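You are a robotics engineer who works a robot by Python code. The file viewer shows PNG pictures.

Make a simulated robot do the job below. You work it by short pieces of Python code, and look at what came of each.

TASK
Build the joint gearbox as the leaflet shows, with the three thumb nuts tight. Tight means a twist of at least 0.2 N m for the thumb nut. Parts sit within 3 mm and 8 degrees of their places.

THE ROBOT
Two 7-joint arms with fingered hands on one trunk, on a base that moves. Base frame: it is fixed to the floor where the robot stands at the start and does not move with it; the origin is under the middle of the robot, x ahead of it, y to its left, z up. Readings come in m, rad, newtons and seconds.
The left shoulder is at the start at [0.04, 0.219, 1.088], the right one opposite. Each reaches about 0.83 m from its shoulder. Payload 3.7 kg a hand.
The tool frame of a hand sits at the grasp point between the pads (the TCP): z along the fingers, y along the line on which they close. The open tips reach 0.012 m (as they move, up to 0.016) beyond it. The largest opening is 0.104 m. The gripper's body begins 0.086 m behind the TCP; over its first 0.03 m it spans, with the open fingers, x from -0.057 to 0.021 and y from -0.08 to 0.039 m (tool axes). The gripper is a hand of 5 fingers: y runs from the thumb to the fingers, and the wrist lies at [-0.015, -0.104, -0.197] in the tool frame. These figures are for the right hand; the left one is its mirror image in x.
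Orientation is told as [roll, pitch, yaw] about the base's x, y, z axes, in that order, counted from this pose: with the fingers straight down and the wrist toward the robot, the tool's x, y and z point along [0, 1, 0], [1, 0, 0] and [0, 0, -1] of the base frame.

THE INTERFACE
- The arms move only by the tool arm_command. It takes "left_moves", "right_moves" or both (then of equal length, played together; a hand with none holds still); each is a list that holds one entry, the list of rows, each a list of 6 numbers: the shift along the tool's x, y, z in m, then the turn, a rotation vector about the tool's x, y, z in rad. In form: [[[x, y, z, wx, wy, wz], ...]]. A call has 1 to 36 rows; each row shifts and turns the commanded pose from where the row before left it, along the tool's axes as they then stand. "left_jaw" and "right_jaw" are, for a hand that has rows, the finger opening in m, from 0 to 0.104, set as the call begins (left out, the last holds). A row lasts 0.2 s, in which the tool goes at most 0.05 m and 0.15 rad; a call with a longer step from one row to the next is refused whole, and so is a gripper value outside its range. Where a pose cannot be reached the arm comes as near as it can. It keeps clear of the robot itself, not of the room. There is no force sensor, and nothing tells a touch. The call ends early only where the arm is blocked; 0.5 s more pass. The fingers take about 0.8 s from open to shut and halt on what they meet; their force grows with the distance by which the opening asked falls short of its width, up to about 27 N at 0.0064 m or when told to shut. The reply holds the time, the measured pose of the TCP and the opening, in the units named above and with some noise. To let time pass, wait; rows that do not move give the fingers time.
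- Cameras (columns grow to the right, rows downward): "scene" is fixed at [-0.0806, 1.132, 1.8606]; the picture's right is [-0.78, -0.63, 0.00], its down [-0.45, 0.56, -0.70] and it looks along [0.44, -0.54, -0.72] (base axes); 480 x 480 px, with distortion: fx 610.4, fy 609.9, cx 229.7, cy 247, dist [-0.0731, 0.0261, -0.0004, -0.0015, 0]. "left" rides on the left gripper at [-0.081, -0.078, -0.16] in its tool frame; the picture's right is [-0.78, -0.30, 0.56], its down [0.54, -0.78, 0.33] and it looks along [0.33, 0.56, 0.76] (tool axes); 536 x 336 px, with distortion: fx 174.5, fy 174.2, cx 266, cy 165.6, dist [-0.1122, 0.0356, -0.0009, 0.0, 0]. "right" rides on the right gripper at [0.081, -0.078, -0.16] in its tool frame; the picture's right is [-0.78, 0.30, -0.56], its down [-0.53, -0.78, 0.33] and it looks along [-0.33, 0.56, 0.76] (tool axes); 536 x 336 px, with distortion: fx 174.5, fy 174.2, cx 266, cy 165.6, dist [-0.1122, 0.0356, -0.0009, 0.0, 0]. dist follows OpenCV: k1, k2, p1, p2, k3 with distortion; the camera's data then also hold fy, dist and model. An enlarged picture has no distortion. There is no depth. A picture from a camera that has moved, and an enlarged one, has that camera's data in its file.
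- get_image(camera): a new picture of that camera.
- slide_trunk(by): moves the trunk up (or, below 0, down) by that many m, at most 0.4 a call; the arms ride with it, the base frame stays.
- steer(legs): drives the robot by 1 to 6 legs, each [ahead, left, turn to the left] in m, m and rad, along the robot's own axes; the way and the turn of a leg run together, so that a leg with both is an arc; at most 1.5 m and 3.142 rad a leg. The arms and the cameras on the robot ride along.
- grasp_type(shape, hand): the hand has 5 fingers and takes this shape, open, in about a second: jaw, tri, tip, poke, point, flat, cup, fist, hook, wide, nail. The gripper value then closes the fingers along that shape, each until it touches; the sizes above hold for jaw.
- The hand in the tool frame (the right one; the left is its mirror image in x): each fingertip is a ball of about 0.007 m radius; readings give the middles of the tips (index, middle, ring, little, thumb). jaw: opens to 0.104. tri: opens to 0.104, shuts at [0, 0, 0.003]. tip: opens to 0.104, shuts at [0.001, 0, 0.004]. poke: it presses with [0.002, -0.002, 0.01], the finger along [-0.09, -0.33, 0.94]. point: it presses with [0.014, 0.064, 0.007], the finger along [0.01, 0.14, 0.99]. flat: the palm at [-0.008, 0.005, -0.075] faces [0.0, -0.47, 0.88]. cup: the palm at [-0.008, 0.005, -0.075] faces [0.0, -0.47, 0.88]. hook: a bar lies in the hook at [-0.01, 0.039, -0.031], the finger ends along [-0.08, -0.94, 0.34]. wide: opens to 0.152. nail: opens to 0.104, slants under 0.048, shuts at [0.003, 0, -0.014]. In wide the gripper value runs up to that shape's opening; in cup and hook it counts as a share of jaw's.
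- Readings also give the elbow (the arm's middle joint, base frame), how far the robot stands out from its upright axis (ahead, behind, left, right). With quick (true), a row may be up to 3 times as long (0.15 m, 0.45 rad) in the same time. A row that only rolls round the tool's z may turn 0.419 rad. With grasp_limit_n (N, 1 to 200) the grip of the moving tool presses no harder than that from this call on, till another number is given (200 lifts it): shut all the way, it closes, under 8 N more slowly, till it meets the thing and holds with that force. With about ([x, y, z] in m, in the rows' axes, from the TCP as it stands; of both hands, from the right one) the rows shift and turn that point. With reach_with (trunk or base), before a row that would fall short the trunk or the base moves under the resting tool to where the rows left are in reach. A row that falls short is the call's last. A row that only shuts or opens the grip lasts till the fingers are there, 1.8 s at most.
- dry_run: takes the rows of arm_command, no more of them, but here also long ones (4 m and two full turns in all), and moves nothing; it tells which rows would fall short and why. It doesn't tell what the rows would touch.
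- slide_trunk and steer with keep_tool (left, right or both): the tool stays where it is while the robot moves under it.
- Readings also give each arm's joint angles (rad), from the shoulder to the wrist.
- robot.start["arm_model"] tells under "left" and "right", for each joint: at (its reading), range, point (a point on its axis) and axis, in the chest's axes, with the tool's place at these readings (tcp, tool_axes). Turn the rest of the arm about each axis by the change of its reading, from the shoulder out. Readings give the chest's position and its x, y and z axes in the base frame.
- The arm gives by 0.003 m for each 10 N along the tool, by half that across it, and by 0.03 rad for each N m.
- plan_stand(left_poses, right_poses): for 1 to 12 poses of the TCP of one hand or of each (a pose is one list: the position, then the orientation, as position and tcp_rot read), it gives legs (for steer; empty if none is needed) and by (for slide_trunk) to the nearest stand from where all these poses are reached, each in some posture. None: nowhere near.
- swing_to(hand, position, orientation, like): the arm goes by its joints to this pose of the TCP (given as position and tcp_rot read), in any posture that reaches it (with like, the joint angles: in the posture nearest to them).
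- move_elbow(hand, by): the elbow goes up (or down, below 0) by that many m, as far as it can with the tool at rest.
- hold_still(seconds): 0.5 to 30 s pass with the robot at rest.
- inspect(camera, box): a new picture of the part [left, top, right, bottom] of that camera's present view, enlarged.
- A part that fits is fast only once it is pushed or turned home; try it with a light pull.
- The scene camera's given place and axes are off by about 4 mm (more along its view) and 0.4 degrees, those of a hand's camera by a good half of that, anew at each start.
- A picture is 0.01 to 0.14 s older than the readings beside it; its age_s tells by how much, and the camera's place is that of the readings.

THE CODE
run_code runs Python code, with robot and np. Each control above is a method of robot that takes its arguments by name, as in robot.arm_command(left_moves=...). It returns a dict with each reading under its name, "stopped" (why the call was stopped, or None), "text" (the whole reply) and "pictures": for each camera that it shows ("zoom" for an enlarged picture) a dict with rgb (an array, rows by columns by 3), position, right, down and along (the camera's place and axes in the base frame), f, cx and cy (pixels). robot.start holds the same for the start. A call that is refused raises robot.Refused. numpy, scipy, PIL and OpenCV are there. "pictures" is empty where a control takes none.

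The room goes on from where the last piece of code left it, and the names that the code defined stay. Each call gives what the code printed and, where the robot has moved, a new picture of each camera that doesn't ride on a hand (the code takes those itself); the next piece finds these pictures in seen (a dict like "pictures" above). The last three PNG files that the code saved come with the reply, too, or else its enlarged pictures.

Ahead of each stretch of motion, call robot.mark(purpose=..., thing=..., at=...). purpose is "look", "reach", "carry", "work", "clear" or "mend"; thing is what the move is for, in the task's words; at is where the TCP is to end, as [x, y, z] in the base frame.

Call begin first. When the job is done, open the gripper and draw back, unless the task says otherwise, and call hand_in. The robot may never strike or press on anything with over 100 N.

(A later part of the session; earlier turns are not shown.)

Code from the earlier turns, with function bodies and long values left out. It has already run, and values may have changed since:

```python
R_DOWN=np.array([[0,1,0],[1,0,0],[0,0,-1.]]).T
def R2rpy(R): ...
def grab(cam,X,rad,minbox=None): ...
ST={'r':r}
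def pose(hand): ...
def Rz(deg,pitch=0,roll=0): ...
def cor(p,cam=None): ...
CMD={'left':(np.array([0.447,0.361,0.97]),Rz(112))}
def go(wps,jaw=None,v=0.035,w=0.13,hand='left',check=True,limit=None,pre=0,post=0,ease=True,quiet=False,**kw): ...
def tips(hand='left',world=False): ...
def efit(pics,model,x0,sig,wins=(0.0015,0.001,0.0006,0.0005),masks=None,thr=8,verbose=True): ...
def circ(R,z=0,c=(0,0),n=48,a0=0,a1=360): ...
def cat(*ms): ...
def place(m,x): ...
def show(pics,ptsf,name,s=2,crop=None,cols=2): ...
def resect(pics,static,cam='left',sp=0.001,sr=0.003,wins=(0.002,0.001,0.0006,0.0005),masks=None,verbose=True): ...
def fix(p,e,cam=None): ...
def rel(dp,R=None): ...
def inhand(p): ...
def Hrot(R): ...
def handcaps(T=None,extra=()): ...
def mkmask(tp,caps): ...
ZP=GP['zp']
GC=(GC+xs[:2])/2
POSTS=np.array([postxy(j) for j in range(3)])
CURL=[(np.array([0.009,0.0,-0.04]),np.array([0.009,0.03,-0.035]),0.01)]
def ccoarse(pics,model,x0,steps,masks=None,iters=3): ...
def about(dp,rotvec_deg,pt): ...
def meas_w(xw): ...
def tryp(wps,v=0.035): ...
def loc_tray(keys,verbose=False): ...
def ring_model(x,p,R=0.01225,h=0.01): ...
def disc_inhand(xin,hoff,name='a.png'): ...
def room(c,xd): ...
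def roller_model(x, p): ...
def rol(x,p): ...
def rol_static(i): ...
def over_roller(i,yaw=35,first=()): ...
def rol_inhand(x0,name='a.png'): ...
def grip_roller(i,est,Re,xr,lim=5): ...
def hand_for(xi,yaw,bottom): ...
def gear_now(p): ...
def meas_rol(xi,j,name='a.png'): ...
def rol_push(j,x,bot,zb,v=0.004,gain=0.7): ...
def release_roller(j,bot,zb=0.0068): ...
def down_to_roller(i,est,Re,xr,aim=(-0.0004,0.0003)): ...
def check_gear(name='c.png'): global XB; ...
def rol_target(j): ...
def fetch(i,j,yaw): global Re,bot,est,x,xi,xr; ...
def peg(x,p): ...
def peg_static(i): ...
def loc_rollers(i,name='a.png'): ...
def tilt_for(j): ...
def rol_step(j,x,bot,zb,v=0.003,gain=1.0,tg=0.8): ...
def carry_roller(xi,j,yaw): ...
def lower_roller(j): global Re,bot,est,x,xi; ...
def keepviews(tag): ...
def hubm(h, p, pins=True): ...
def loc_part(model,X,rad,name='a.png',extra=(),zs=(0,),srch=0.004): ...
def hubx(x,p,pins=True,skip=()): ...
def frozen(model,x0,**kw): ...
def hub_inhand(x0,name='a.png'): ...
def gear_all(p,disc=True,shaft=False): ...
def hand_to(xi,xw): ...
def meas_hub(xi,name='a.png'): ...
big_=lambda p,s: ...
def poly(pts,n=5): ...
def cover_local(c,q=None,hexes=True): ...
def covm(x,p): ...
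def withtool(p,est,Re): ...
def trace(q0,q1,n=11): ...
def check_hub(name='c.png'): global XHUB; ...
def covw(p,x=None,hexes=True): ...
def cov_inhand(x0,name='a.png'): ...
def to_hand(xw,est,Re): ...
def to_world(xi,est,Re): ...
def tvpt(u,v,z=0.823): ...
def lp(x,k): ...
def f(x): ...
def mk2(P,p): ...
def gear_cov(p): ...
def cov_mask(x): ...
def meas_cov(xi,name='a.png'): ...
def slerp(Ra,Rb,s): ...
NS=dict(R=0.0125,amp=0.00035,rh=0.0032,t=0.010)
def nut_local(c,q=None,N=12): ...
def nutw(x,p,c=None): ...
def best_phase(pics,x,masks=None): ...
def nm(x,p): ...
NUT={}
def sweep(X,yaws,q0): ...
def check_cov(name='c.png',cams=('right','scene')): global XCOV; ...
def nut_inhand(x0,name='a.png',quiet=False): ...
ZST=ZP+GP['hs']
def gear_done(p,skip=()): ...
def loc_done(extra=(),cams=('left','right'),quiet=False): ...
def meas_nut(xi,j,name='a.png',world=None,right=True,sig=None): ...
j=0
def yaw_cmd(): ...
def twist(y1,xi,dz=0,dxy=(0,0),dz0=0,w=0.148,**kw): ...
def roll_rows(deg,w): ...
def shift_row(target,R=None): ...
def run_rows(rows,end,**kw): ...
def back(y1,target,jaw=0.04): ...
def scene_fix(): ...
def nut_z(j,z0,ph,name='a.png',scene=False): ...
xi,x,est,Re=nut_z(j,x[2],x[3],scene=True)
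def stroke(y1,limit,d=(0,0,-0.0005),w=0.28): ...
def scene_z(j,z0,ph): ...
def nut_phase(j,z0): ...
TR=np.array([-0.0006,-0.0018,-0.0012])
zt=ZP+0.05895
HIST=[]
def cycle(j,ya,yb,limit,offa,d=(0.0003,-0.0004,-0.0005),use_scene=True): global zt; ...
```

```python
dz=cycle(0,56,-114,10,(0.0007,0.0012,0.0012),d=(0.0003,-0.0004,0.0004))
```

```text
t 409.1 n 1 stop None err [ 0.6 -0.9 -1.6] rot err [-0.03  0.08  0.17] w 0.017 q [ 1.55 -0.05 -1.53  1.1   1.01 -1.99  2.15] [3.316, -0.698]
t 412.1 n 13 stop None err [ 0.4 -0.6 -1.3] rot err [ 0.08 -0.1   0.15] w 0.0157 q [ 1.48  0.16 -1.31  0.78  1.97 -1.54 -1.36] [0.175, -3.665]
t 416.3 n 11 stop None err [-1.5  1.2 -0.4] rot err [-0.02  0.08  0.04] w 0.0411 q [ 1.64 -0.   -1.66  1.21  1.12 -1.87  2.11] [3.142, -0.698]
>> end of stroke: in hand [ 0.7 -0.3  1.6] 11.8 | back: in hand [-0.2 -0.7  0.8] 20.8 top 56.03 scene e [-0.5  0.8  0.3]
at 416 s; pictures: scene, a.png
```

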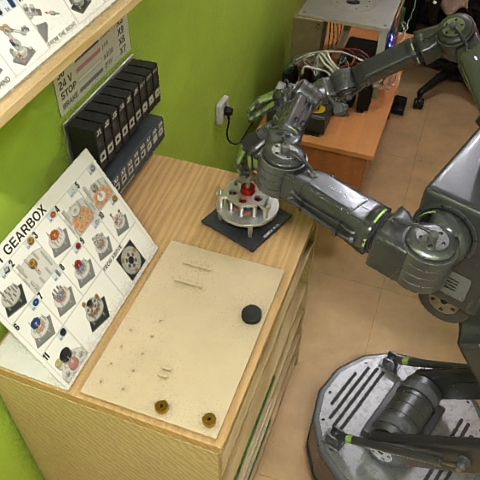

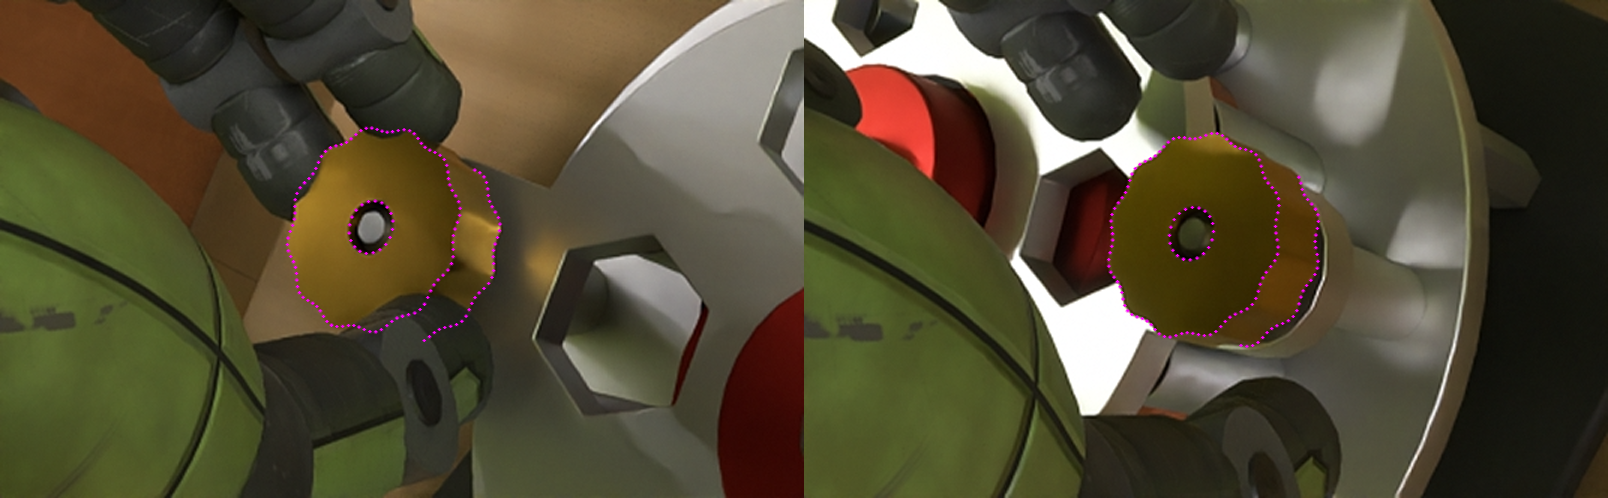

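```python
def turn_step(deg,w=0.14,d=None):
    y1=yaw_cmd()+deg; p=CMD['left'][0]; n=max(1,int(np.ceil(abs(np.radians(deg))/w-1e-6))); rows=[[0,0,0,0,0,float(-np.radians(deg)/n)]]*n
    r=robot.arm_command(left_moves=[rows]); ST['r']=r; CMD['left']=(p,Rz(y1))
    if r['stopped']: print('STOPPED',r['stopped'])
def state(j,name='a.png'):
    xh_,p_=nut_phase(j,zt); g=loc_done([(np.array([0,0,0.002]),np.array([0,0,0.008]),0.014)],cams=('left',),quiet=True); est,Re=g['tool']
    ye=np.degrees(R2rpy(Re)[2]); yr=np.degrees(R2rpy(pose('left')[1])[2]); yc=yaw_cmd()
    print('t',ST['r']['t'],'cmd yaw',round(yc,1),'lag true/read',round(ye-yc,2),round(yr-yc,2),'| in hand',(xh_[:3]*1000).round(1),'phase',round(np.degrees(xh_[3])%30,1),'world phase',round((np.degrees(xh_[3])+ye)%30,1),'w',ST['r']['left_gripper_width'],'tips',(tips()[[0,1,4],:2]*1000).round(1).tolist())
    show([p_],lambda q:nutw(xh_,q)[0],name,s=1.5); return np.degrees(xh_[3])%30
run_rows([[0.0]*6],CMD['left'],left_jaw=0.0,grasp_limit_n=20); ph0=state(0)
for k in range(6):
    turn_step(-24); ph=state(0); dph=(ph-ph0+8)%30-8; ph0=ph
    if dph>3.5: break
```

```text
t 418.1 n 1 stop None err [-1.9  0.8 -0.7] rot err [-0.02  0.08  0.04] w 0.0164 q [ 1.64 -0.   -1.66  1.21  1.12 -1.87  2.11] [3.142, -0.698]
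t 418.1 cmd yaw 56.0 lag true/read 0.03 0.04 | in hand [ 0.3 -0.5  0.9] phase 18.9 world phase 14.9 w 0.0164 tips [[-10.1, 13.2], [7.5, 15.1], [-0.8, -17.4]]
t 419.1 cmd yaw 32.0 lag true/read 0.04 -0.09 | in hand [-0.2 -0.3  0.9] phase 21.8 world phase 23.8 w 0.0173 tips [[-9.5, 13.8], [9.8, 14.8], [-1.0, -18.0]]
t 420.1 cmd yaw 8.0 lag true/read 0.2 0.02 | in hand [-0.2 -0.1  0.1] phase 20.9 world phase 29.1 w 0.0164 tips [[-8.9, 12.7], [8.2, 13.8], [-1.0, -18.0]]
t 421.9 cmd yaw -16.0 lag true/read 0.31 0.24 | in hand [0.2 0.1 0.1] phase 20.5 world phase 4.8 w 0.0168 tips [[-9.2, 14.2], [8.5, 15.4], [-1.0, -18.0]]
t 423.0 cmd yaw -40.0 lag true/read 0.16 -0.05 | in hand [ 0.3 -0.7  1.3] phase 19.8 world phase 10.0 w 0.0161 tips [[-9.2, 14.2], [10.2, 14.1], [-1.5, -17.2]]
t 424.0 cmd yaw -64.0 lag true/read 0.69 0.23 | in hand [-0.2 -0.3  1.1] phase 25.0 world phase 21.7 w 0.0166 tips [[-9.2, 14.2], [8.7, 14.5], [-1.5, -17.2]]
at 424 s; pictures: scene, a.png
```

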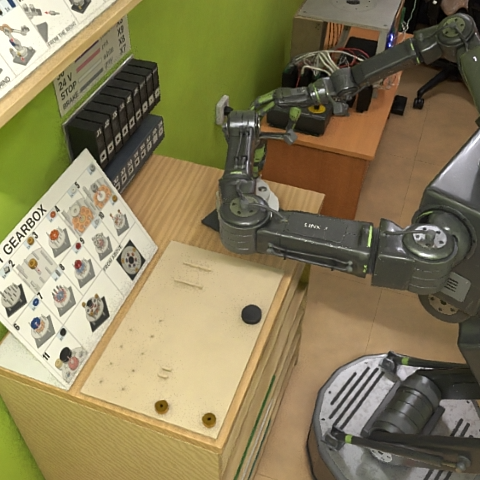

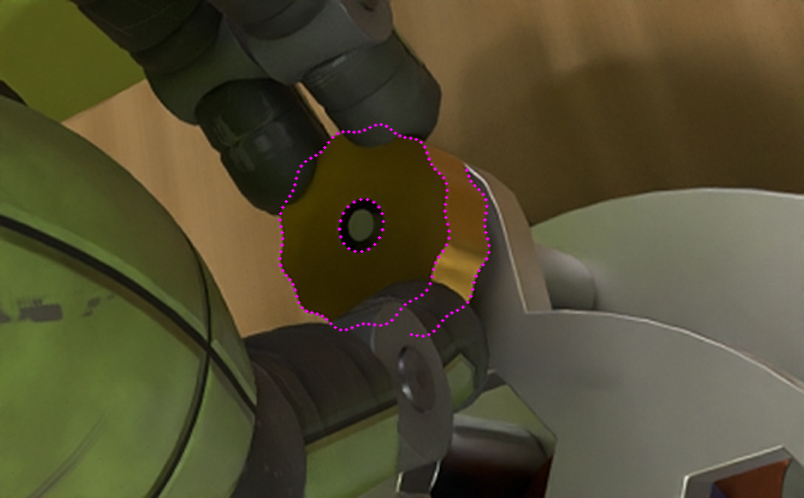

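```python
run_rows([[0.0]*6],CMD['left'],left_jaw=0.0,grasp_limit_n=200); ph0=state(0)
for k in range(2):
    turn_step(-12,w=0.105); ph=state(0)
q,e=scene_fix(); print('scene e',(e*1000).round(2))
```

```text
t 424.6 n 1 stop None err [ 0.7  0.7 -1.3] rot err [-0.34 -0.36  0.35] w 0.0145 q [ 1.54  0.45 -1.51  1.42  1.65 -0.96 -0.18] [1.047, -2.793]
t 424.6 cmd yaw -64.0 lag true/read 0.44 0.34 | in hand [ 0.4 -0.7  1.2] phase 18.7 world phase 15.2 w 0.0145 tips [[-10.7, 13.1], [8.3, 14.4], [-0.4, -16.8]]
t 425.5 cmd yaw -76.0 lag true/read 0.01 -0.15 | in hand [-0.   0.1  0.6] phase 16.1 world phase 0.1 w 0.0142 tips [[-8.1, 13.1], [7.3, 14.9], [0.8, -16.8]]
t 426.2 cmd yaw -88.0 lag true/read 0.41 0.22 | in hand [-0.6 -0.6  1.5] phase 27.3 world phase 29.7 w 0.0141 tips [[-7.2, 13.6], [7.4, 13.5], [-2.9, -16.9]]
scene e [-0.35  0.18 -0.02 -0.    0.04 -0.01]
at 426 s; pictures: scene, a.png
```

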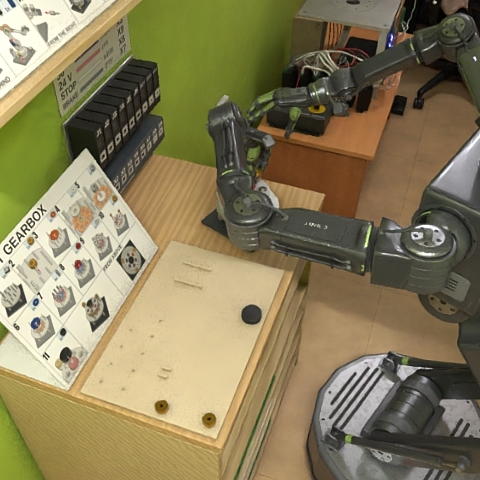

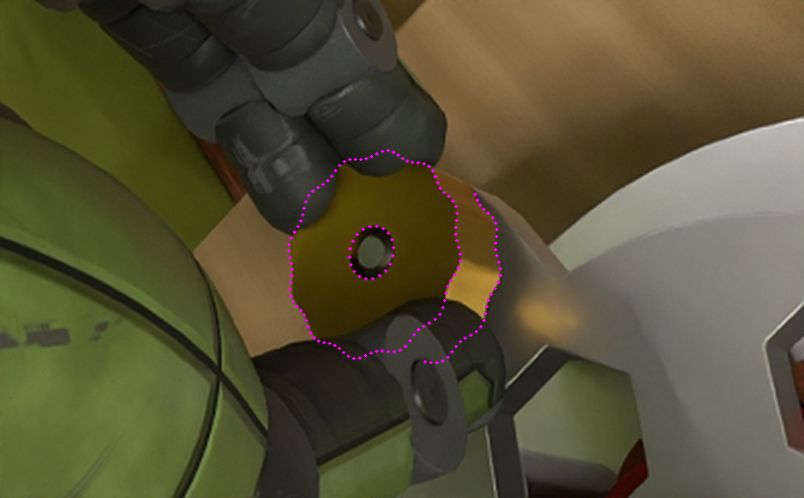

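```python
for k in range(2):
    turn_step(-11,w=0.1); ph=state(0,'ab'[k]+'.png')
q,e=scene_fix(); print('scene e',(e*1000).round(2))
```

```text
t 427.1 cmd yaw -99.0 lag true/read 0.38 0.16 | in hand [-0.8 -1.   1.6] phase 1.2 world phase 22.6 w 0.0137 tips [[-7.2, 13.6], [7.4, 13.5], [-3.7, -16.6]]
t 427.8 cmd yaw -110.0 lag true/read 0.5 0.28 | in hand [-0.7 -0.5  1.5] phase 0.2 world phase 10.7 w 0.0136 tips [[-7.2, 13.6], [7.4, 13.5], [-3.6, -17.0]]
scene e [-0.09  0.41 -0.42  0.07  0.02  0.01]
at 428 s; pictures: scene, a.png, b.png
```

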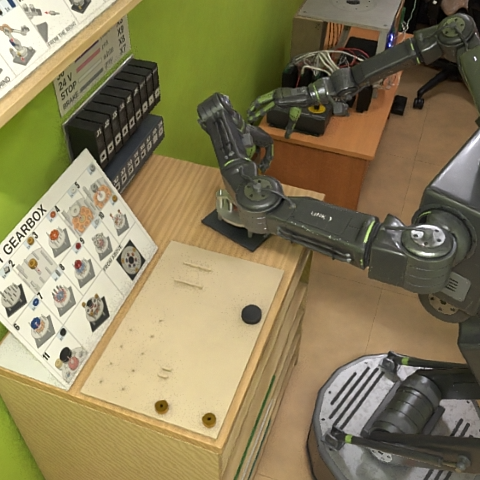

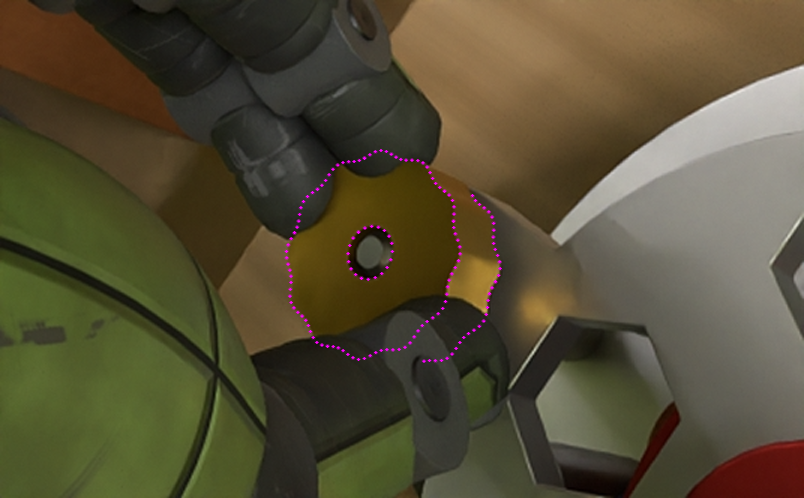

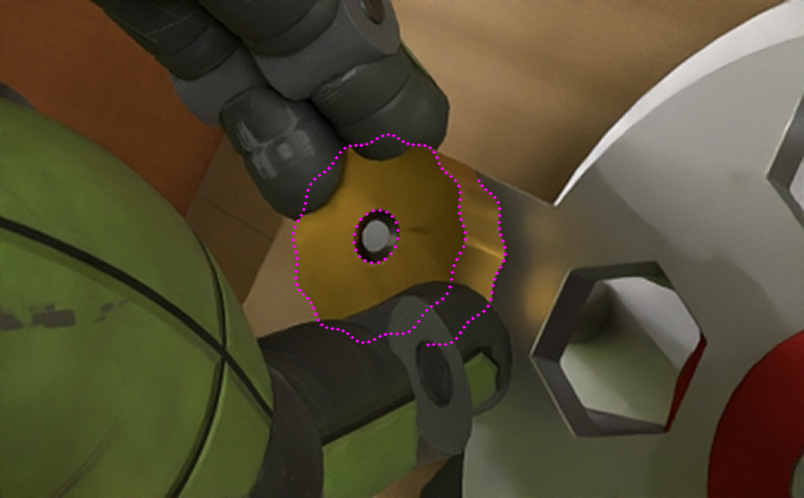

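```python
def lag_meas(n=3):
    L=[]
    for k in range(n):
        g=loc_done([(np.array([0,0,0.002]),np.array([0,0,0.008]),0.014)],cams=('left',),quiet=True); L.append(np.degrees(R2rpy(g['tool'][1])[2])-yaw_cmd())
    return np.round(L,2)
print('loaded',lag_meas(),ST['r']['left_joint angles'])
run_rows([[0.0]*6],CMD['left'],left_jaw=0.04); print('open',lag_meas(),ST['r']['left_joint angles']); ph=state(0,'b.png')
y1=-20+((ph-10+15)%30-15)
p=CMD['left'][0]; run_rows(roll_rows(y1-yaw_cmd(),0.36),(p,Rz(y1))); ph=state(0)
xi,x,bot,est,Re=meas_nut(xi,0,'c.png',world=np.r_[POSTS[0],ZP+0.0556,0,0,0])
```

```text
loaded [0.49 0.5  0.5 ] [1.482, 0.192, -1.323, 0.846, 1.972, -1.489, -1.272]
t 429.3 n 1 stop None err [-0.1  0.3  0.3] rot err [0.04 0.29 0.28] w 0.0414 q [ 1.48  0.19 -1.33  0.84  1.97 -1.49 -1.27] [0.349, -3.665]
open [0.26 0.26 0.27] [1.484, 0.188, -1.326, 0.84, 1.97, -1.492, -1.274]
t 429.3 cmd yaw -110.0 lag true/read 0.26 0.28 | in hand [1.  0.4 0.3] phase 0.8 world phase 11.1 w 0.0414 tips [[-7.8, 26.7], [9.1, 26.8], [-0.2, -29.1]]
t 431.4 n 5 stop None err [-2.5 -0.5  0.2] rot err [0.19 0.22 0.25] w 0.0414 q [ 1.57  0.44 -1.55  1.61  1.14 -1.1   0.77] [1.745, -2.269]
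t 431.4 cmd yaw -29.2 lag true/read 0.24 0.25 | in hand [ 0.9 -0.5  0.2] phase 10.4 world phase 11.4 w 0.0414 tips [[-7.8, 26.7], [9.1, 26.8], [-0.2, -29.1]]
true [0.6145 0.1644 0.9137] true-cmd mm [-1.3 -0.2 -2.3] rot [0.07 0.1  0.24] true-read [ 1.2  0.3 -2.5]
fit [0.6148 0.1634 0.9145 0.1986 0.0009 0.0001] sd(e-3) [0.05 0.04 0.06 7.69 4.28 5.06] inl [0.97, 0.68]
bottom-stud mm [-0.28  0.01] top-stud [-0.28 -0.01] top over plate 55.7 phase 11.4 tilt [0.1 0. ] | in hand [ 0.73 -0.71  0.78] 10.3 [ 0.  -0.1]
at 431 s; pictures: scene, b.png, a.png, c.png
```

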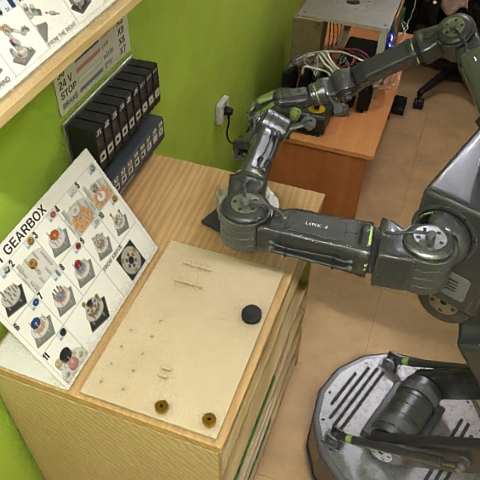

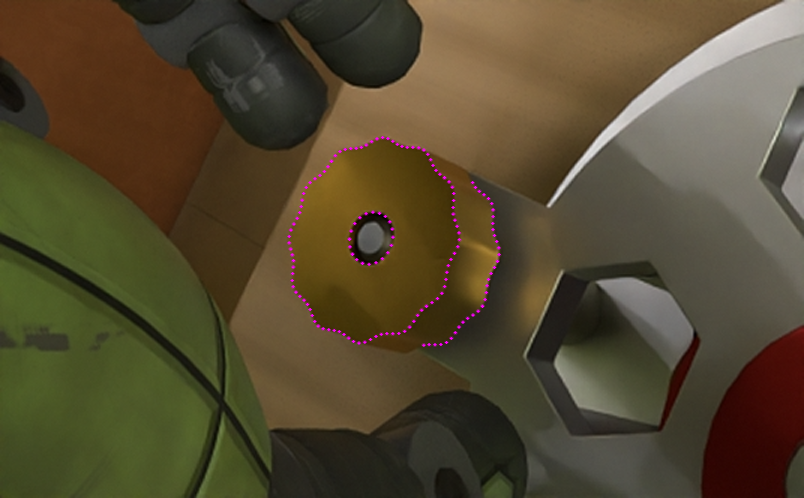

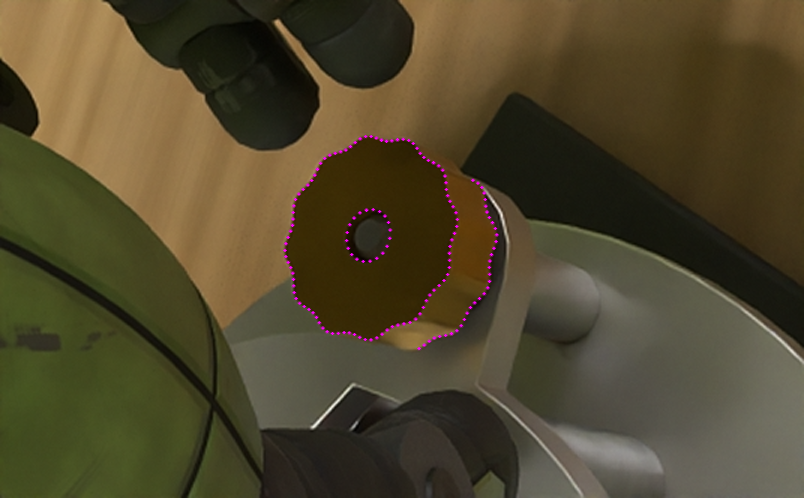

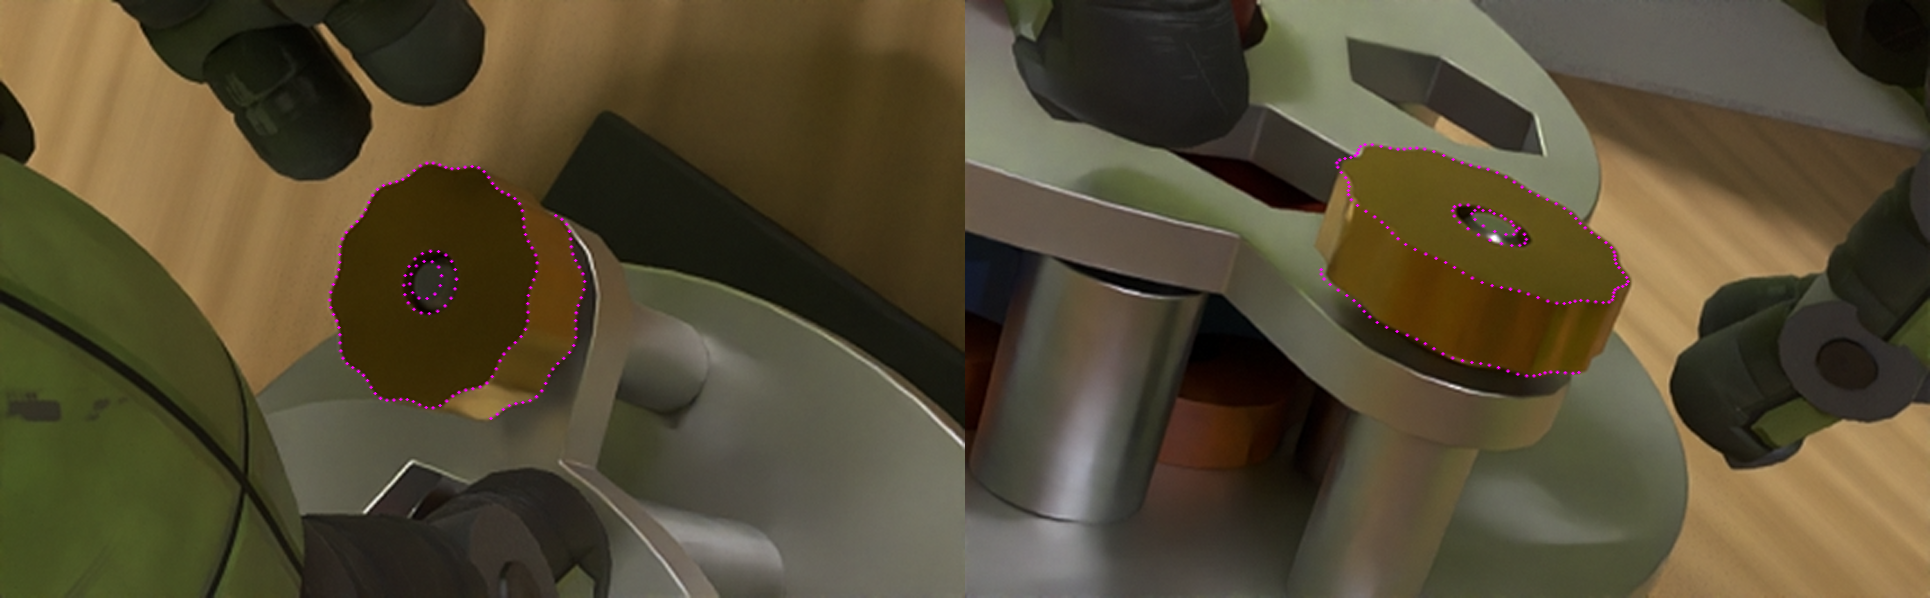

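```python
H=Hrot(CMD['left'][1]); tgt=CMD['left'][0]+H@[0.0007,-0.0006,0]
run_rows([shift_row(tgt)],(tgt,CMD['left'][1]),left_jaw=0.0,grasp_limit_n=200); ph=state(0)
for k in range(4):
    turn_step(-14,w=0.125); ph=state(0,'ab'[k%2]+'.png')
```

```text
t 432.9 n 1 stop None err [ 1.1  0.1 -1.4] rot err [0.19 0.22 0.25] w 0.0171 q [ 1.57  0.44 -1.55  1.6   1.14 -1.1   0.76] [1.745, -2.269]
t 432.9 cmd yaw -29.2 lag true/read 0.28 0.25 | in hand [-1.4 -0.4  1.2] phase 10.2 world phase 11.3 w 0.0171 tips [[-9.9, 13.9], [8.9, 13.9], [0.0, -19.4]]
t 433.8 cmd yaw -43.2 lag true/read 0.24 0.04 | in hand [-0.6 -1.2  0.4] phase 23.6 world phase 10.6 w 0.0128 tips [[-11.4, 13.2], [10.7, 12.4], [-3.3, -16.9]]
t 434.7 cmd yaw -57.2 lag true/read 0.74 0.75 | in hand [-1.4 -5.4  1.3] phase 23.7 world phase 27.3 w 0.0122 tips [[-8.8, 14.1], [6.0, 11.7], [-3.4, -17.9]]
t 435.6 cmd yaw -71.2 lag true/read 0.93 0.83 | in hand [-0.9 -5.   0.6] phase 25.4 world phase 15.1 w 0.0126 tips [[-7.4, 15.8], [6.0, 11.7], [-3.3, -17.5]]
t 436.5 cmd yaw -85.2 lag true/read 0.12 -0.01 | in hand [ 0.2 -0.7  0.7] phase 2.0 world phase 6.9 w 0.0137 tips [[-9.1, 14.1], [11.8, 10.6], [1.8, -17.5]]
at 436 s; pictures: scene, a.png, b.png
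```

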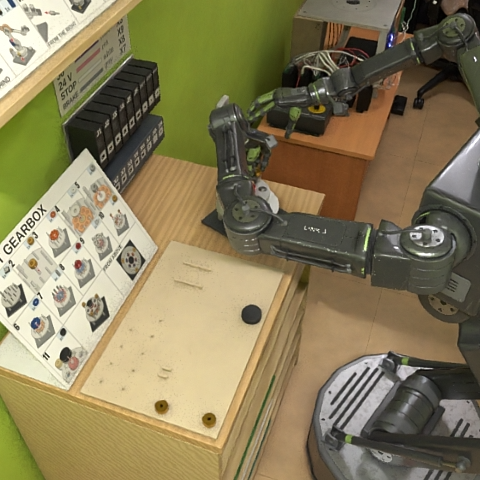

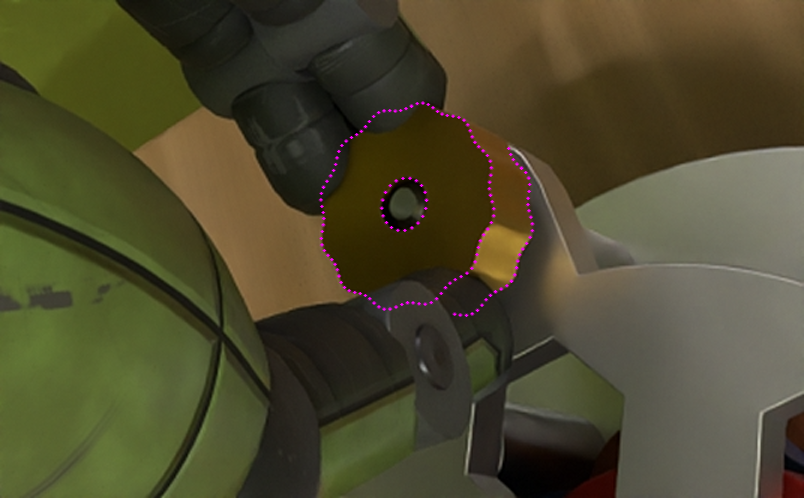

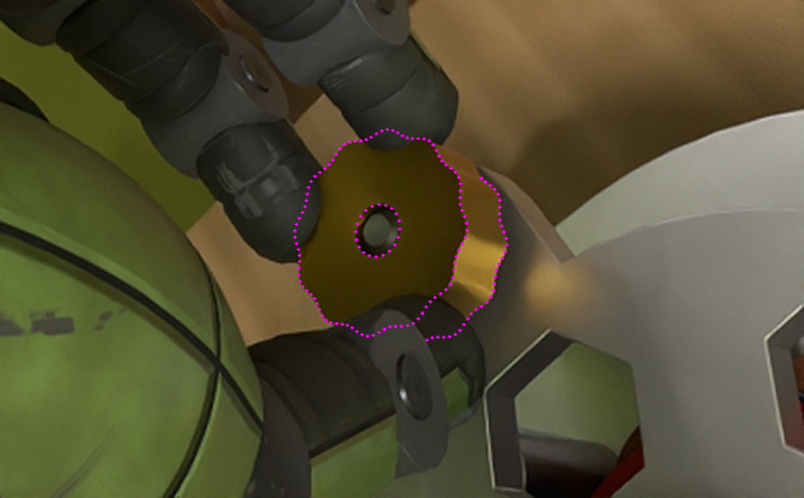

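```python
g=loc_done([(np.array([0,0,0.002]),np.array([0,0,0.008]),0.014)]); print('right e',(g['right']*1000).round(2)); q,e=scene_fix(); print('scene e',(e*1000).round(2))
show([g['rightpic'],cor(grab('scene',[GC[0],GC[1],0.86],0.1))],lambda p:gear_done(p)[0],'a.png',s=1.8)
print(ST['r']['text'][-600:])
```

```text
true [0.6157 0.1638 0.9136] true-cmd mm [-0.4  0.  -2.5] rot [-0.49 -0.28  0.15] true-read [-0.8 -0.9 -1.8]
right e [-0.81 -0.47 -1.47 -1.65 -1.81  0.67]
scene e [-0.33  0.17 -0.04 -0.01  0.04 -0.02]
right_shape: jaw
right_fingertips: [[0.0061, 0.0577, 0.0032], [-0.0114, 0.0587, 0.0041], [-0.028, 0.0588, 0.0005], [-0.043, 0.0567, -0.0186], [0.0004, -0.0595, 0.0024]]
right_joint angles: [1.97, 0.688, -2.445, 1.529, -1.874, -0.211, -2.515]
right_elbow: [0.3381, -0.2536, 1.193]
left joints allow a turn about the tool's z of: [0.698, -3.142]
trunk travel left (down, up): [-0.349, 0.122]
robot x, y, heading: [0.0593, 0.1552, 0.002]
stands out: [0.702, 0.374, 0.386, 0.49]
chest position: [0.0653, 0.1553, 1.1101]
chest axes: [[1.0, 0.0003, -0.0034], [-0.0003, 1.0, 0.0004], [0.0034, -0.0004, 1.0]]
at 436 s; pictures: a.png
```

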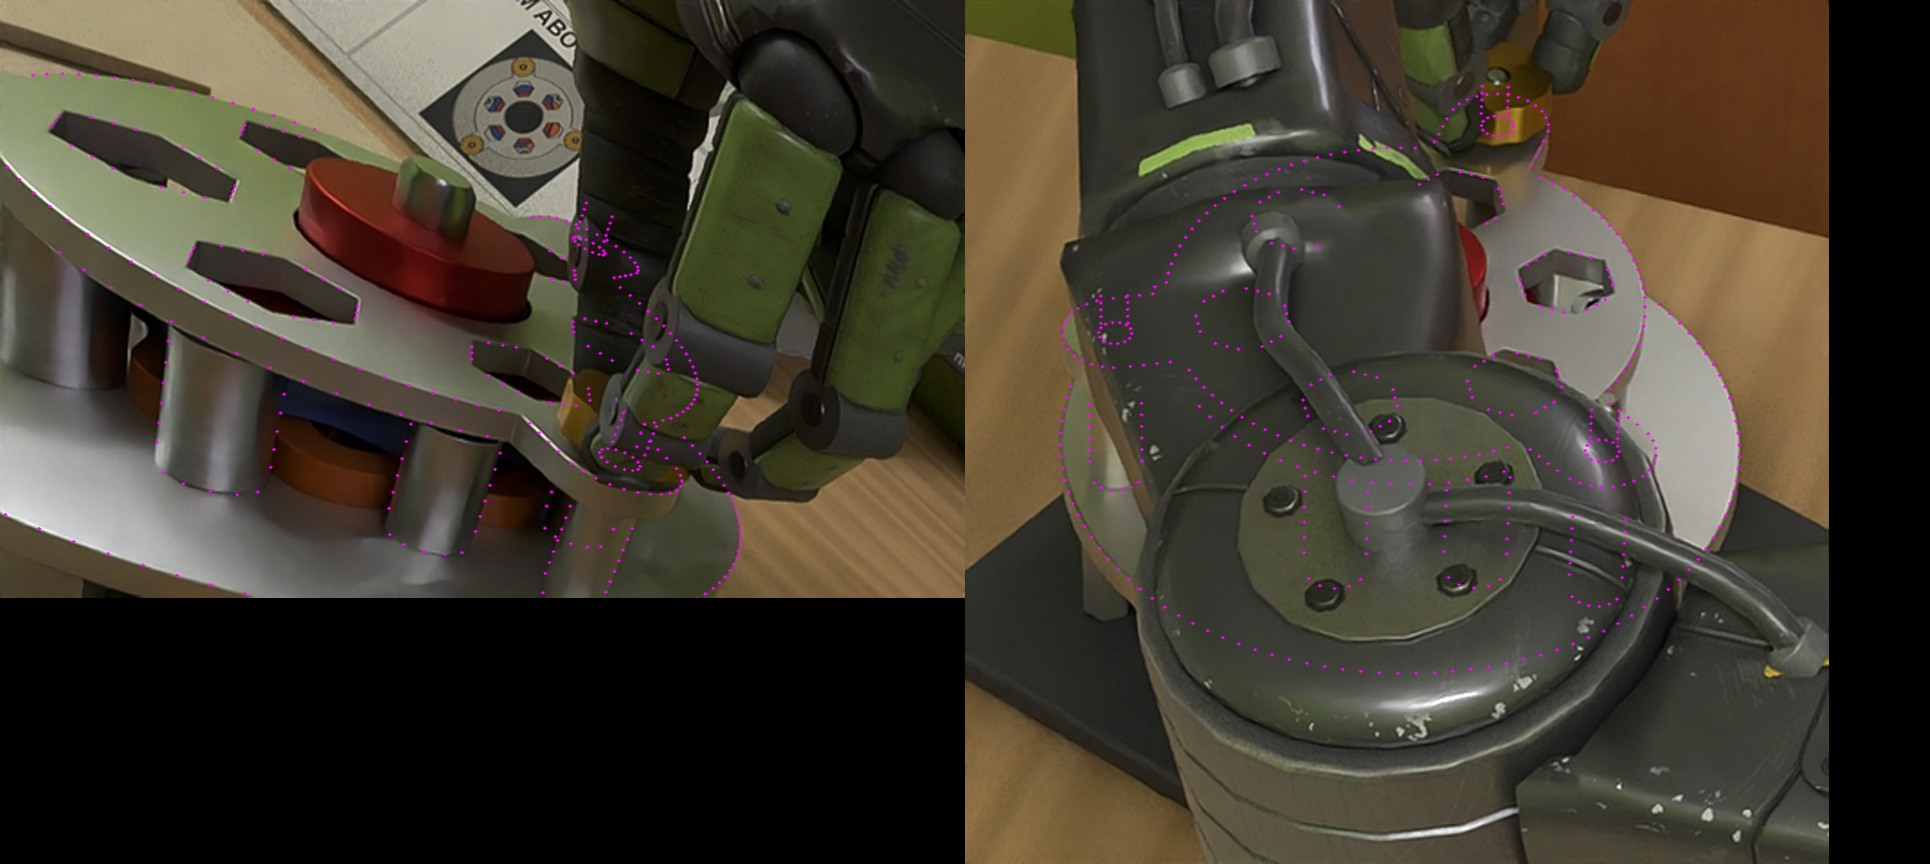

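```python
def state(j,name='a.png'):
    global LAST
    xh_,p_=nut_phase(j,zt); g=loc_done([(np.array([0,0,0.002]),np.array([0,0,0.008]),0.014)],cams=('left',),quiet=True); est,Re=g['tool']
    ye=np.degrees(R2rpy(Re)[2]); yr=np.degrees(R2rpy(pose('left')[1])[2]); yc=yaw_cmd()
    LAST=dict(lag=ye-yc,wp=(np.degrees(xh_[3])+ye)%30,ph=np.degrees(xh_[3])%30,xh=xh_,est=est,Re=Re)
    print('t',ST['r']['t'],'yaw',round(yc,1),'lag true/read',round(ye-yc,2),round(yr-yc,2),'true-cmd',((est-CMD['left'][0])*1000).round(1),'| in hand',(xh_[:3]*1000).round(1),'phase',round(LAST['ph'],1),'WORLD',round(LAST['wp'],1),'tips',(tips()[[0,1,4],:2]*1000).round(1).tolist())
    show([p_],lambda q:nutw(xh_,q)[0],name,s=1.5); return LAST['ph']
zt=ZP+0.0556
turn_step(-12,w=0.105); state(0); turn_step(-9,w=0.08); state(0,'b.png')
```

```text
t 437.3 yaw -97.2 lag true/read 0.56 0.3 true-cmd [ 0.9  0.2 -2.5] | in hand [ 1.  -1.6  0.2] phase 12.8 WORLD 6.1 tips [[-8.1, 15.3], [12.6, 8.8], [-2.5, -17.1]]
t 438.2 yaw -106.2 lag true/read 0.51 0.42 true-cmd [ 0.5  0.5 -2.2] | in hand [ 1.2 -1.2  0.5] phase 14.0 WORLD 28.4 tips [[-11.3, 13.8], [10.2, 9.6], [-2.5, -17.1]]
at 438 s; pictures: scene, a.png, b.png
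```

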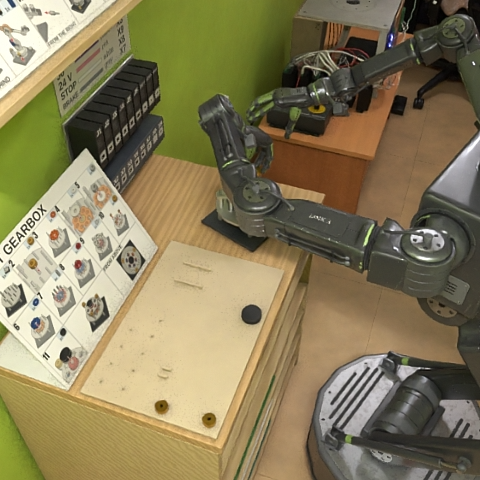

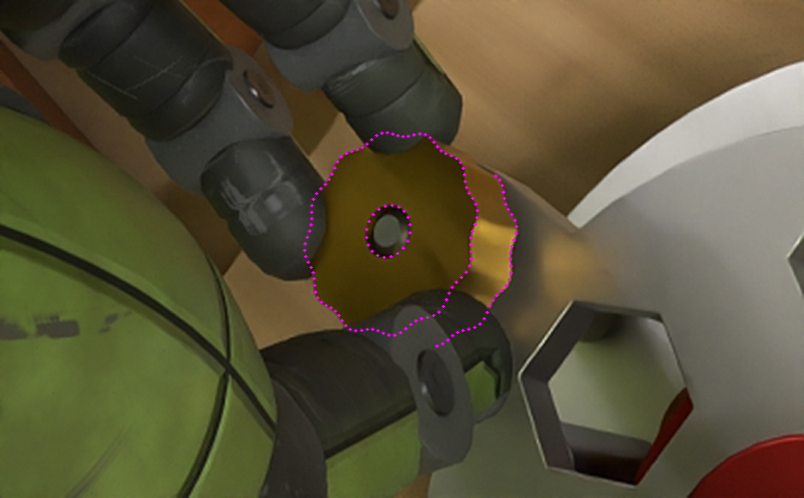

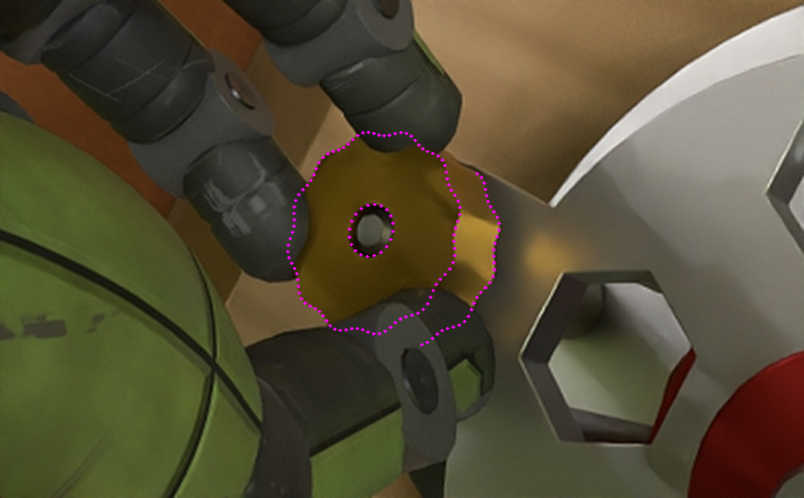

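```python
l0=LAST['lag']; run_rows([[0.0]*6],CMD['left'],left_jaw=0.04); state(0); print('spring-back',round(l0-LAST['lag'],2))
def regrip(j,ybase,want=6):
    y1=ybase+((LAST['wp']-want-ybase+15)%30-15); p=CMD['left'][0]
    run_rows(roll_rows(y1-yaw_cmd(),0.36),(p,Rz(y1))); state(j)
    xh_=LAST['xh']; tgt=p+Hrot(Rz(y1))@[xh_[0]+0.0003,xh_[1],0]*0.8+[0,0,np.clip(xh_[2]-0.001,-0.001,0.001)*0.5]
    run_rows([shift_row(tgt)],(tgt,Rz(y1)),left_jaw=0.0,grasp_limit_n=200); state(j)
regrip(0,0)
for k in range(5):
    turn_step(-14,w=0.125); state(0,'ab'[k%2]+'.png')
```

```text
t 439.7 n 1 stop None err [ 0.6 -0.7 -0.1] rot err [-0.08  0.14  0.19] w 0.0418 q [ 1.51  0.22 -1.37  0.89  2.01 -1.43 -1.2 ] [0.349, -3.491]
t 439.7 yaw -106.2 lag true/read 0.13 0.19 true-cmd [-0.4 -1.2 -1.7] | in hand [-0.7 -0.9  0.2] phase 7.6 WORLD 21.5 tips [[-7.9, 27.2], [9.1, 26.7], [0.4, -27.4]]
spring-back 0.38
t 441.4 n 6 stop None err [ 0.1  0.8 -0.6] rot err [ 0.04 -0.07  0.09] w 0.0415 q [ 1.73  0.38 -1.73  1.63  1.12 -1.14  1.14] [1.92, -1.92]
t 441.4 yaw -14.5 lag true/read 0.12 0.09 true-cmd [-1.6 -0.5 -2.9] | in hand [0.4 0.3 0.6] phase 5.8 WORLD 21.5 tips [[-8.2, 26.8], [9.1, 26.7], [0.4, -27.4]]
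t 442.7 n 1 stop None err [-0.1  0.4 -0.2] rot err [ 0.04 -0.07 -0.02] w 0.0207 q [ 1.73  0.38 -1.73  1.63  1.12 -1.14  1.14] [1.92, -1.92]
t 442.7 yaw -14.5 lag true/read -0.04 -0.02 true-cmd [-1.9 -0.8 -2.3] | in hand [0.2 0.5 0.2] phase 6.1 WORLD 21.6 tips [[-9.4, 15.0], [9.5, 17.3], [-0.3, -19.5]]
t 443.6 yaw -28.5 lag true/read 0.42 0.23 true-cmd [-1.5  0.1 -2.9] | in hand [ 0.2 -0.3  0.6] phase 19.6 WORLD 21.5 tips [[-8.8, 13.7], [8.4, 12.0], [-3.1, -16.8]]
t 444.6 yaw -42.5 lag true/read 0.64 0.53 true-cmd [-0.9  0.4 -2.7] | in hand [ 0.  -1.   0.5] phase 1.0 WORLD 19.1 tips [[-10.3, 13.8], [8.6, 13.7], [-6.5, -16.2]]
t 445.4 yaw -56.5 lag true/read 0.87 0.55 true-cmd [-1.7 -0.1 -2.5] | in hand [ 0.5 -0.1  0.3] phase 4.1 WORLD 8.5 tips [[-9.5, 14.1], [10.0, 12.6], [-6.5, -16.2]]
t 446.2 yaw -70.5 lag true/read 1.28 0.86 true-cmd [-1.7 -0.1 -2.5] | in hand [ 0.5 -0.1  0.4] phase 5.9 WORLD 26.7 tips [[-9.5, 14.1], [10.0, 12.6], [-6.5, -16.2]]
t 447.0 yaw -84.5 lag true/read 0.13 0.19 true-cmd [-0.5 -6.6 -2.7] | in hand [-6.5 -0.6  1.4] phase 18.0 WORLD 23.7 tips [[-10.1, 10.1], [9.2, 9.8], [11.6, 5.3]]
at 447 s; pictures: scene, b.png, a.png
```

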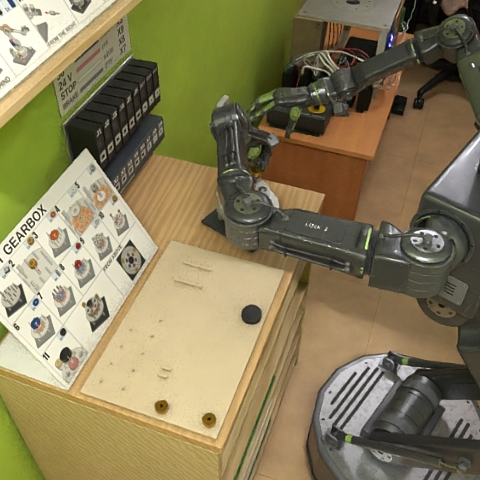

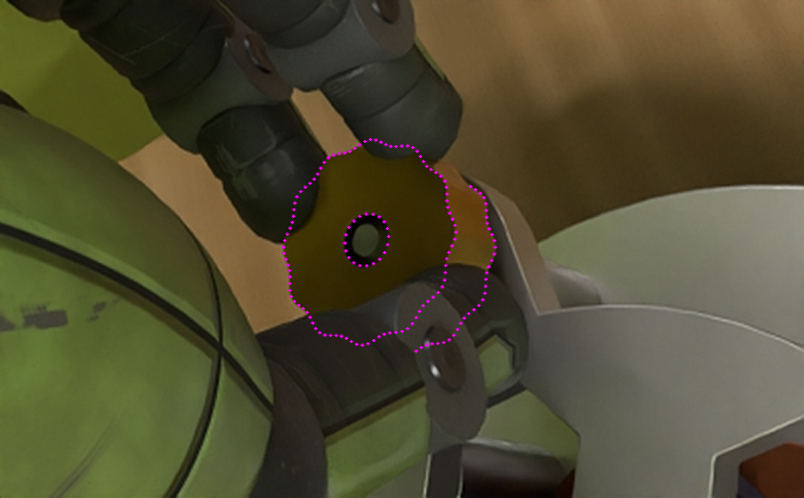

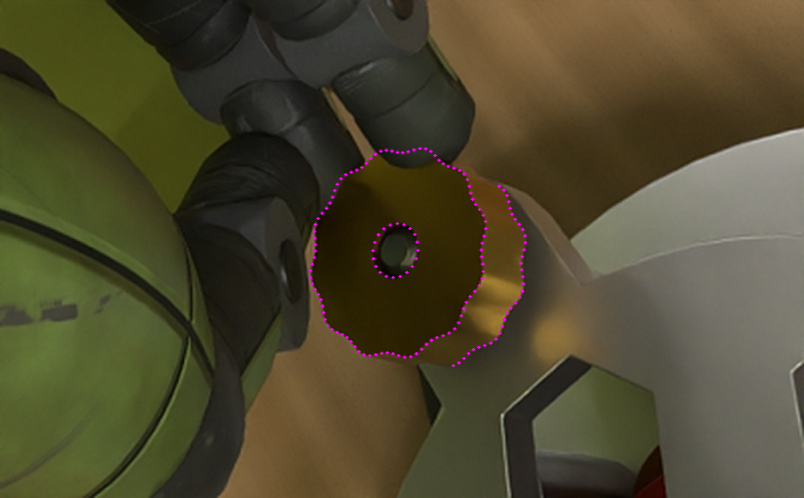

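```python
robot.mark(purpose='clear',thing='thumb nut',at=[0.62,0.16,0.95])
H=Hrot(CMD['left'][1]); d=H@[0.008,0.005,0]
go([rel(d)],v=0.005,limit=1,post=1); state(0,'b.png')
go([rel([0,0,0.02])],v=0.008); print(tips()[[0,1,4]])
go([rel([-0.005,0.012,0.02])],jaw=0.04,v=0.01,post=1); print(tips()[[0,1,4]])
xi,x,bot,est,Re=meas_nut(xi,0,'c.png',world=np.r_[POSTS[0],ZP+0.0556,0,0,0])
```

```text
t 448.2 n 3 stop None pos [0.6232 0.1529 0.9195] err mm [ 0.8 -3.5  3.7] rot err [-0.55 -0.28 -0.21] w 0.0043 q [ 1.54  0.33 -1.44  1.14  1.92 -1.16 -0.74]
t 448.2 yaw -84.5 lag true/read 0.04 -0.21 true-cmd [-0.1 -4.1  2.4] | in hand [-12.1  -6.2  -3.6] phase 18.2 WORLD 23.8 tips [[-8.7, 6.6], [8.4, 9.7], [2.7, 0.7]]
t 449.5 n 4 stop None pos [0.6211 0.1553 0.9365] err mm [-1.3 -1.1  0.7] rot err [-0.13  0.1   0.02] w 0.0001 q [ 1.57  0.33 -1.44  1.14  1.93 -1.18 -0.73]
[[-0.0094  0.0049  0.0036]
 [ 0.009   0.0059  0.004 ]
 [ 0.     -0.0084  0.0034]]
t 450.7 n 5 stop None pos [0.6183 0.1678 0.9574] err mm [ 0.9 -0.6  1.6] rot err [-0.11 -0.01  0.02] w 0.0388 q [ 1.6   0.37 -1.42  1.17  1.94 -1.22 -0.71]
[[-0.009   0.0273  0.004 ]
 [ 0.009   0.0272  0.0036]
 [ 0.     -0.0286  0.0028]]
true [0.6168 0.1675 0.9545] true-cmd mm [-0.6 -0.9 -1.3] rot [-0.14 -0.02  0.19] true-read [-1.5 -0.3 -2.9]
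fit [ 0.6152  0.1635  0.9145 -0.1066  0.0001 -0.0037] sd(e-3) [0.04 0.04 0.04 8.29 3.89 4.77] inl [0.91, 0.8]
bottom-stud mm [0.12 0.1 ] top-stud [0.07 0.09] top over plate 55.68 phase 23.9 tilt [ 0.  -0.2] | in hand [  3.68  -2.06 -40.05] 18.2 [0.2 0.1]
at 451 s; pictures: scene, b.png, c.png
```

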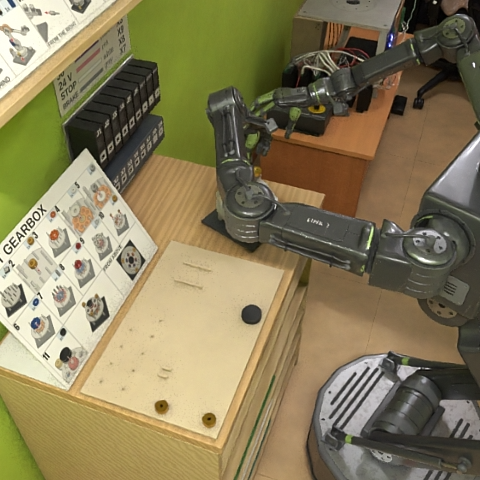

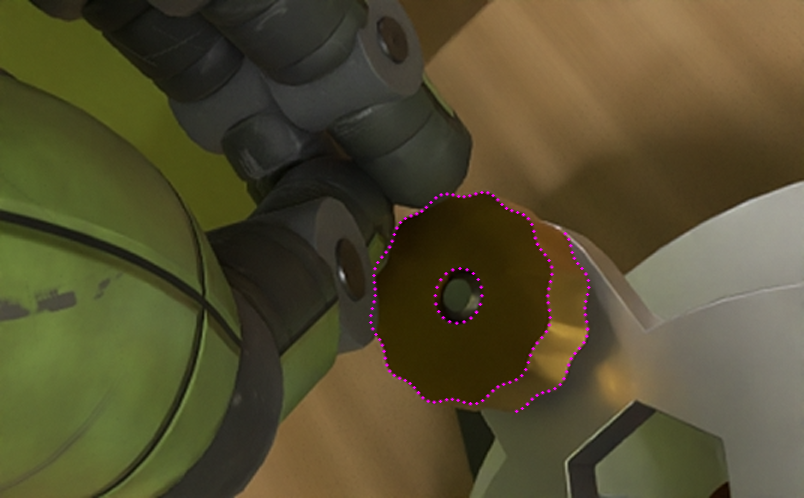

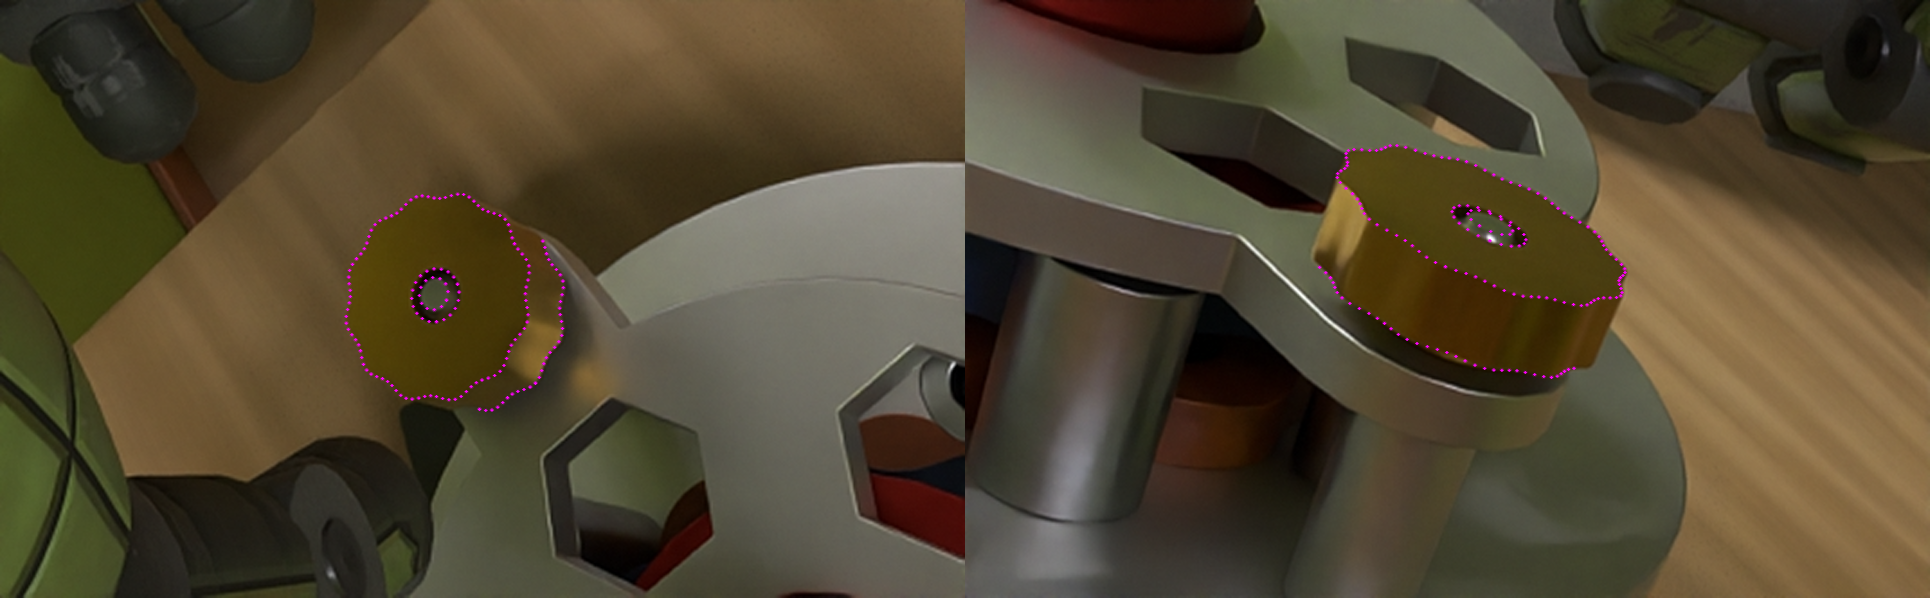

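```python
NUTS_ON=[0]; PHA=23.9
X=NUT['n1'][:3].copy(); robot.mark(purpose='reach',thing='thumb nut',at=[float(v) for v in X])
p=CMD['left'][0]; yw=27
wps=[(np.array([0.57,0.29,0.975]),Rz(-55)),(np.array([0.47,0.55,0.94]),Rz(-10)),(X+[0.008,-0.02,0.065],Rz(yw)),(X+[0,0,0.028],Rz(yw))]
print(tryp(wps,0.04)); go(wps,jaw=0.036,v=0.04,w=0.14,post=1)
est,Re,e=loc_part(lambda p:nutw(NUT['n1'],p),X,0.03)
_=check_cov(cams=('right','scene'))
```

```text
every row is in reach
t 455.6 n 20 stop None pos [0.3894 0.7526 0.8502] err mm [ 1.1 -1.5 -0.8] rot err [ 0.05 -0.1   0.1 ] w 0.0368 q [ 1.57  1.96 -1.67  1.88  1.23 -0.88  0.52]
fit [ 0.0001  0.0004 -0.0003  0.0001  0.0001 -0.0003] sd(e-3) [0.41 0.41 0.53 1.83 1.89 1.93] inl [0.76]
true [0.3884 0.7535 0.8486] true-cmd [ 0.1 -0.6 -2.4] rot [-0.01 -0.29  0.07]
right [-0.5 -0.4  0.9  0.  -0.  -0.6]
scene [-0.3  0.6 -0.4 -0.   0.   0. ]
fit [ 0.5927  0.2263  0.9006  0.8511  0.0021 -0.0009] sd(e-3) [0.05 0.05 0.04 1.19 1.12 1.2 ] inl [0.42, 0.69]
cover [-0.48  0.55] 41.76 -0.62 [ 0.12 -0.05]
at 456 s; pictures: scene, a.png, c.png
```

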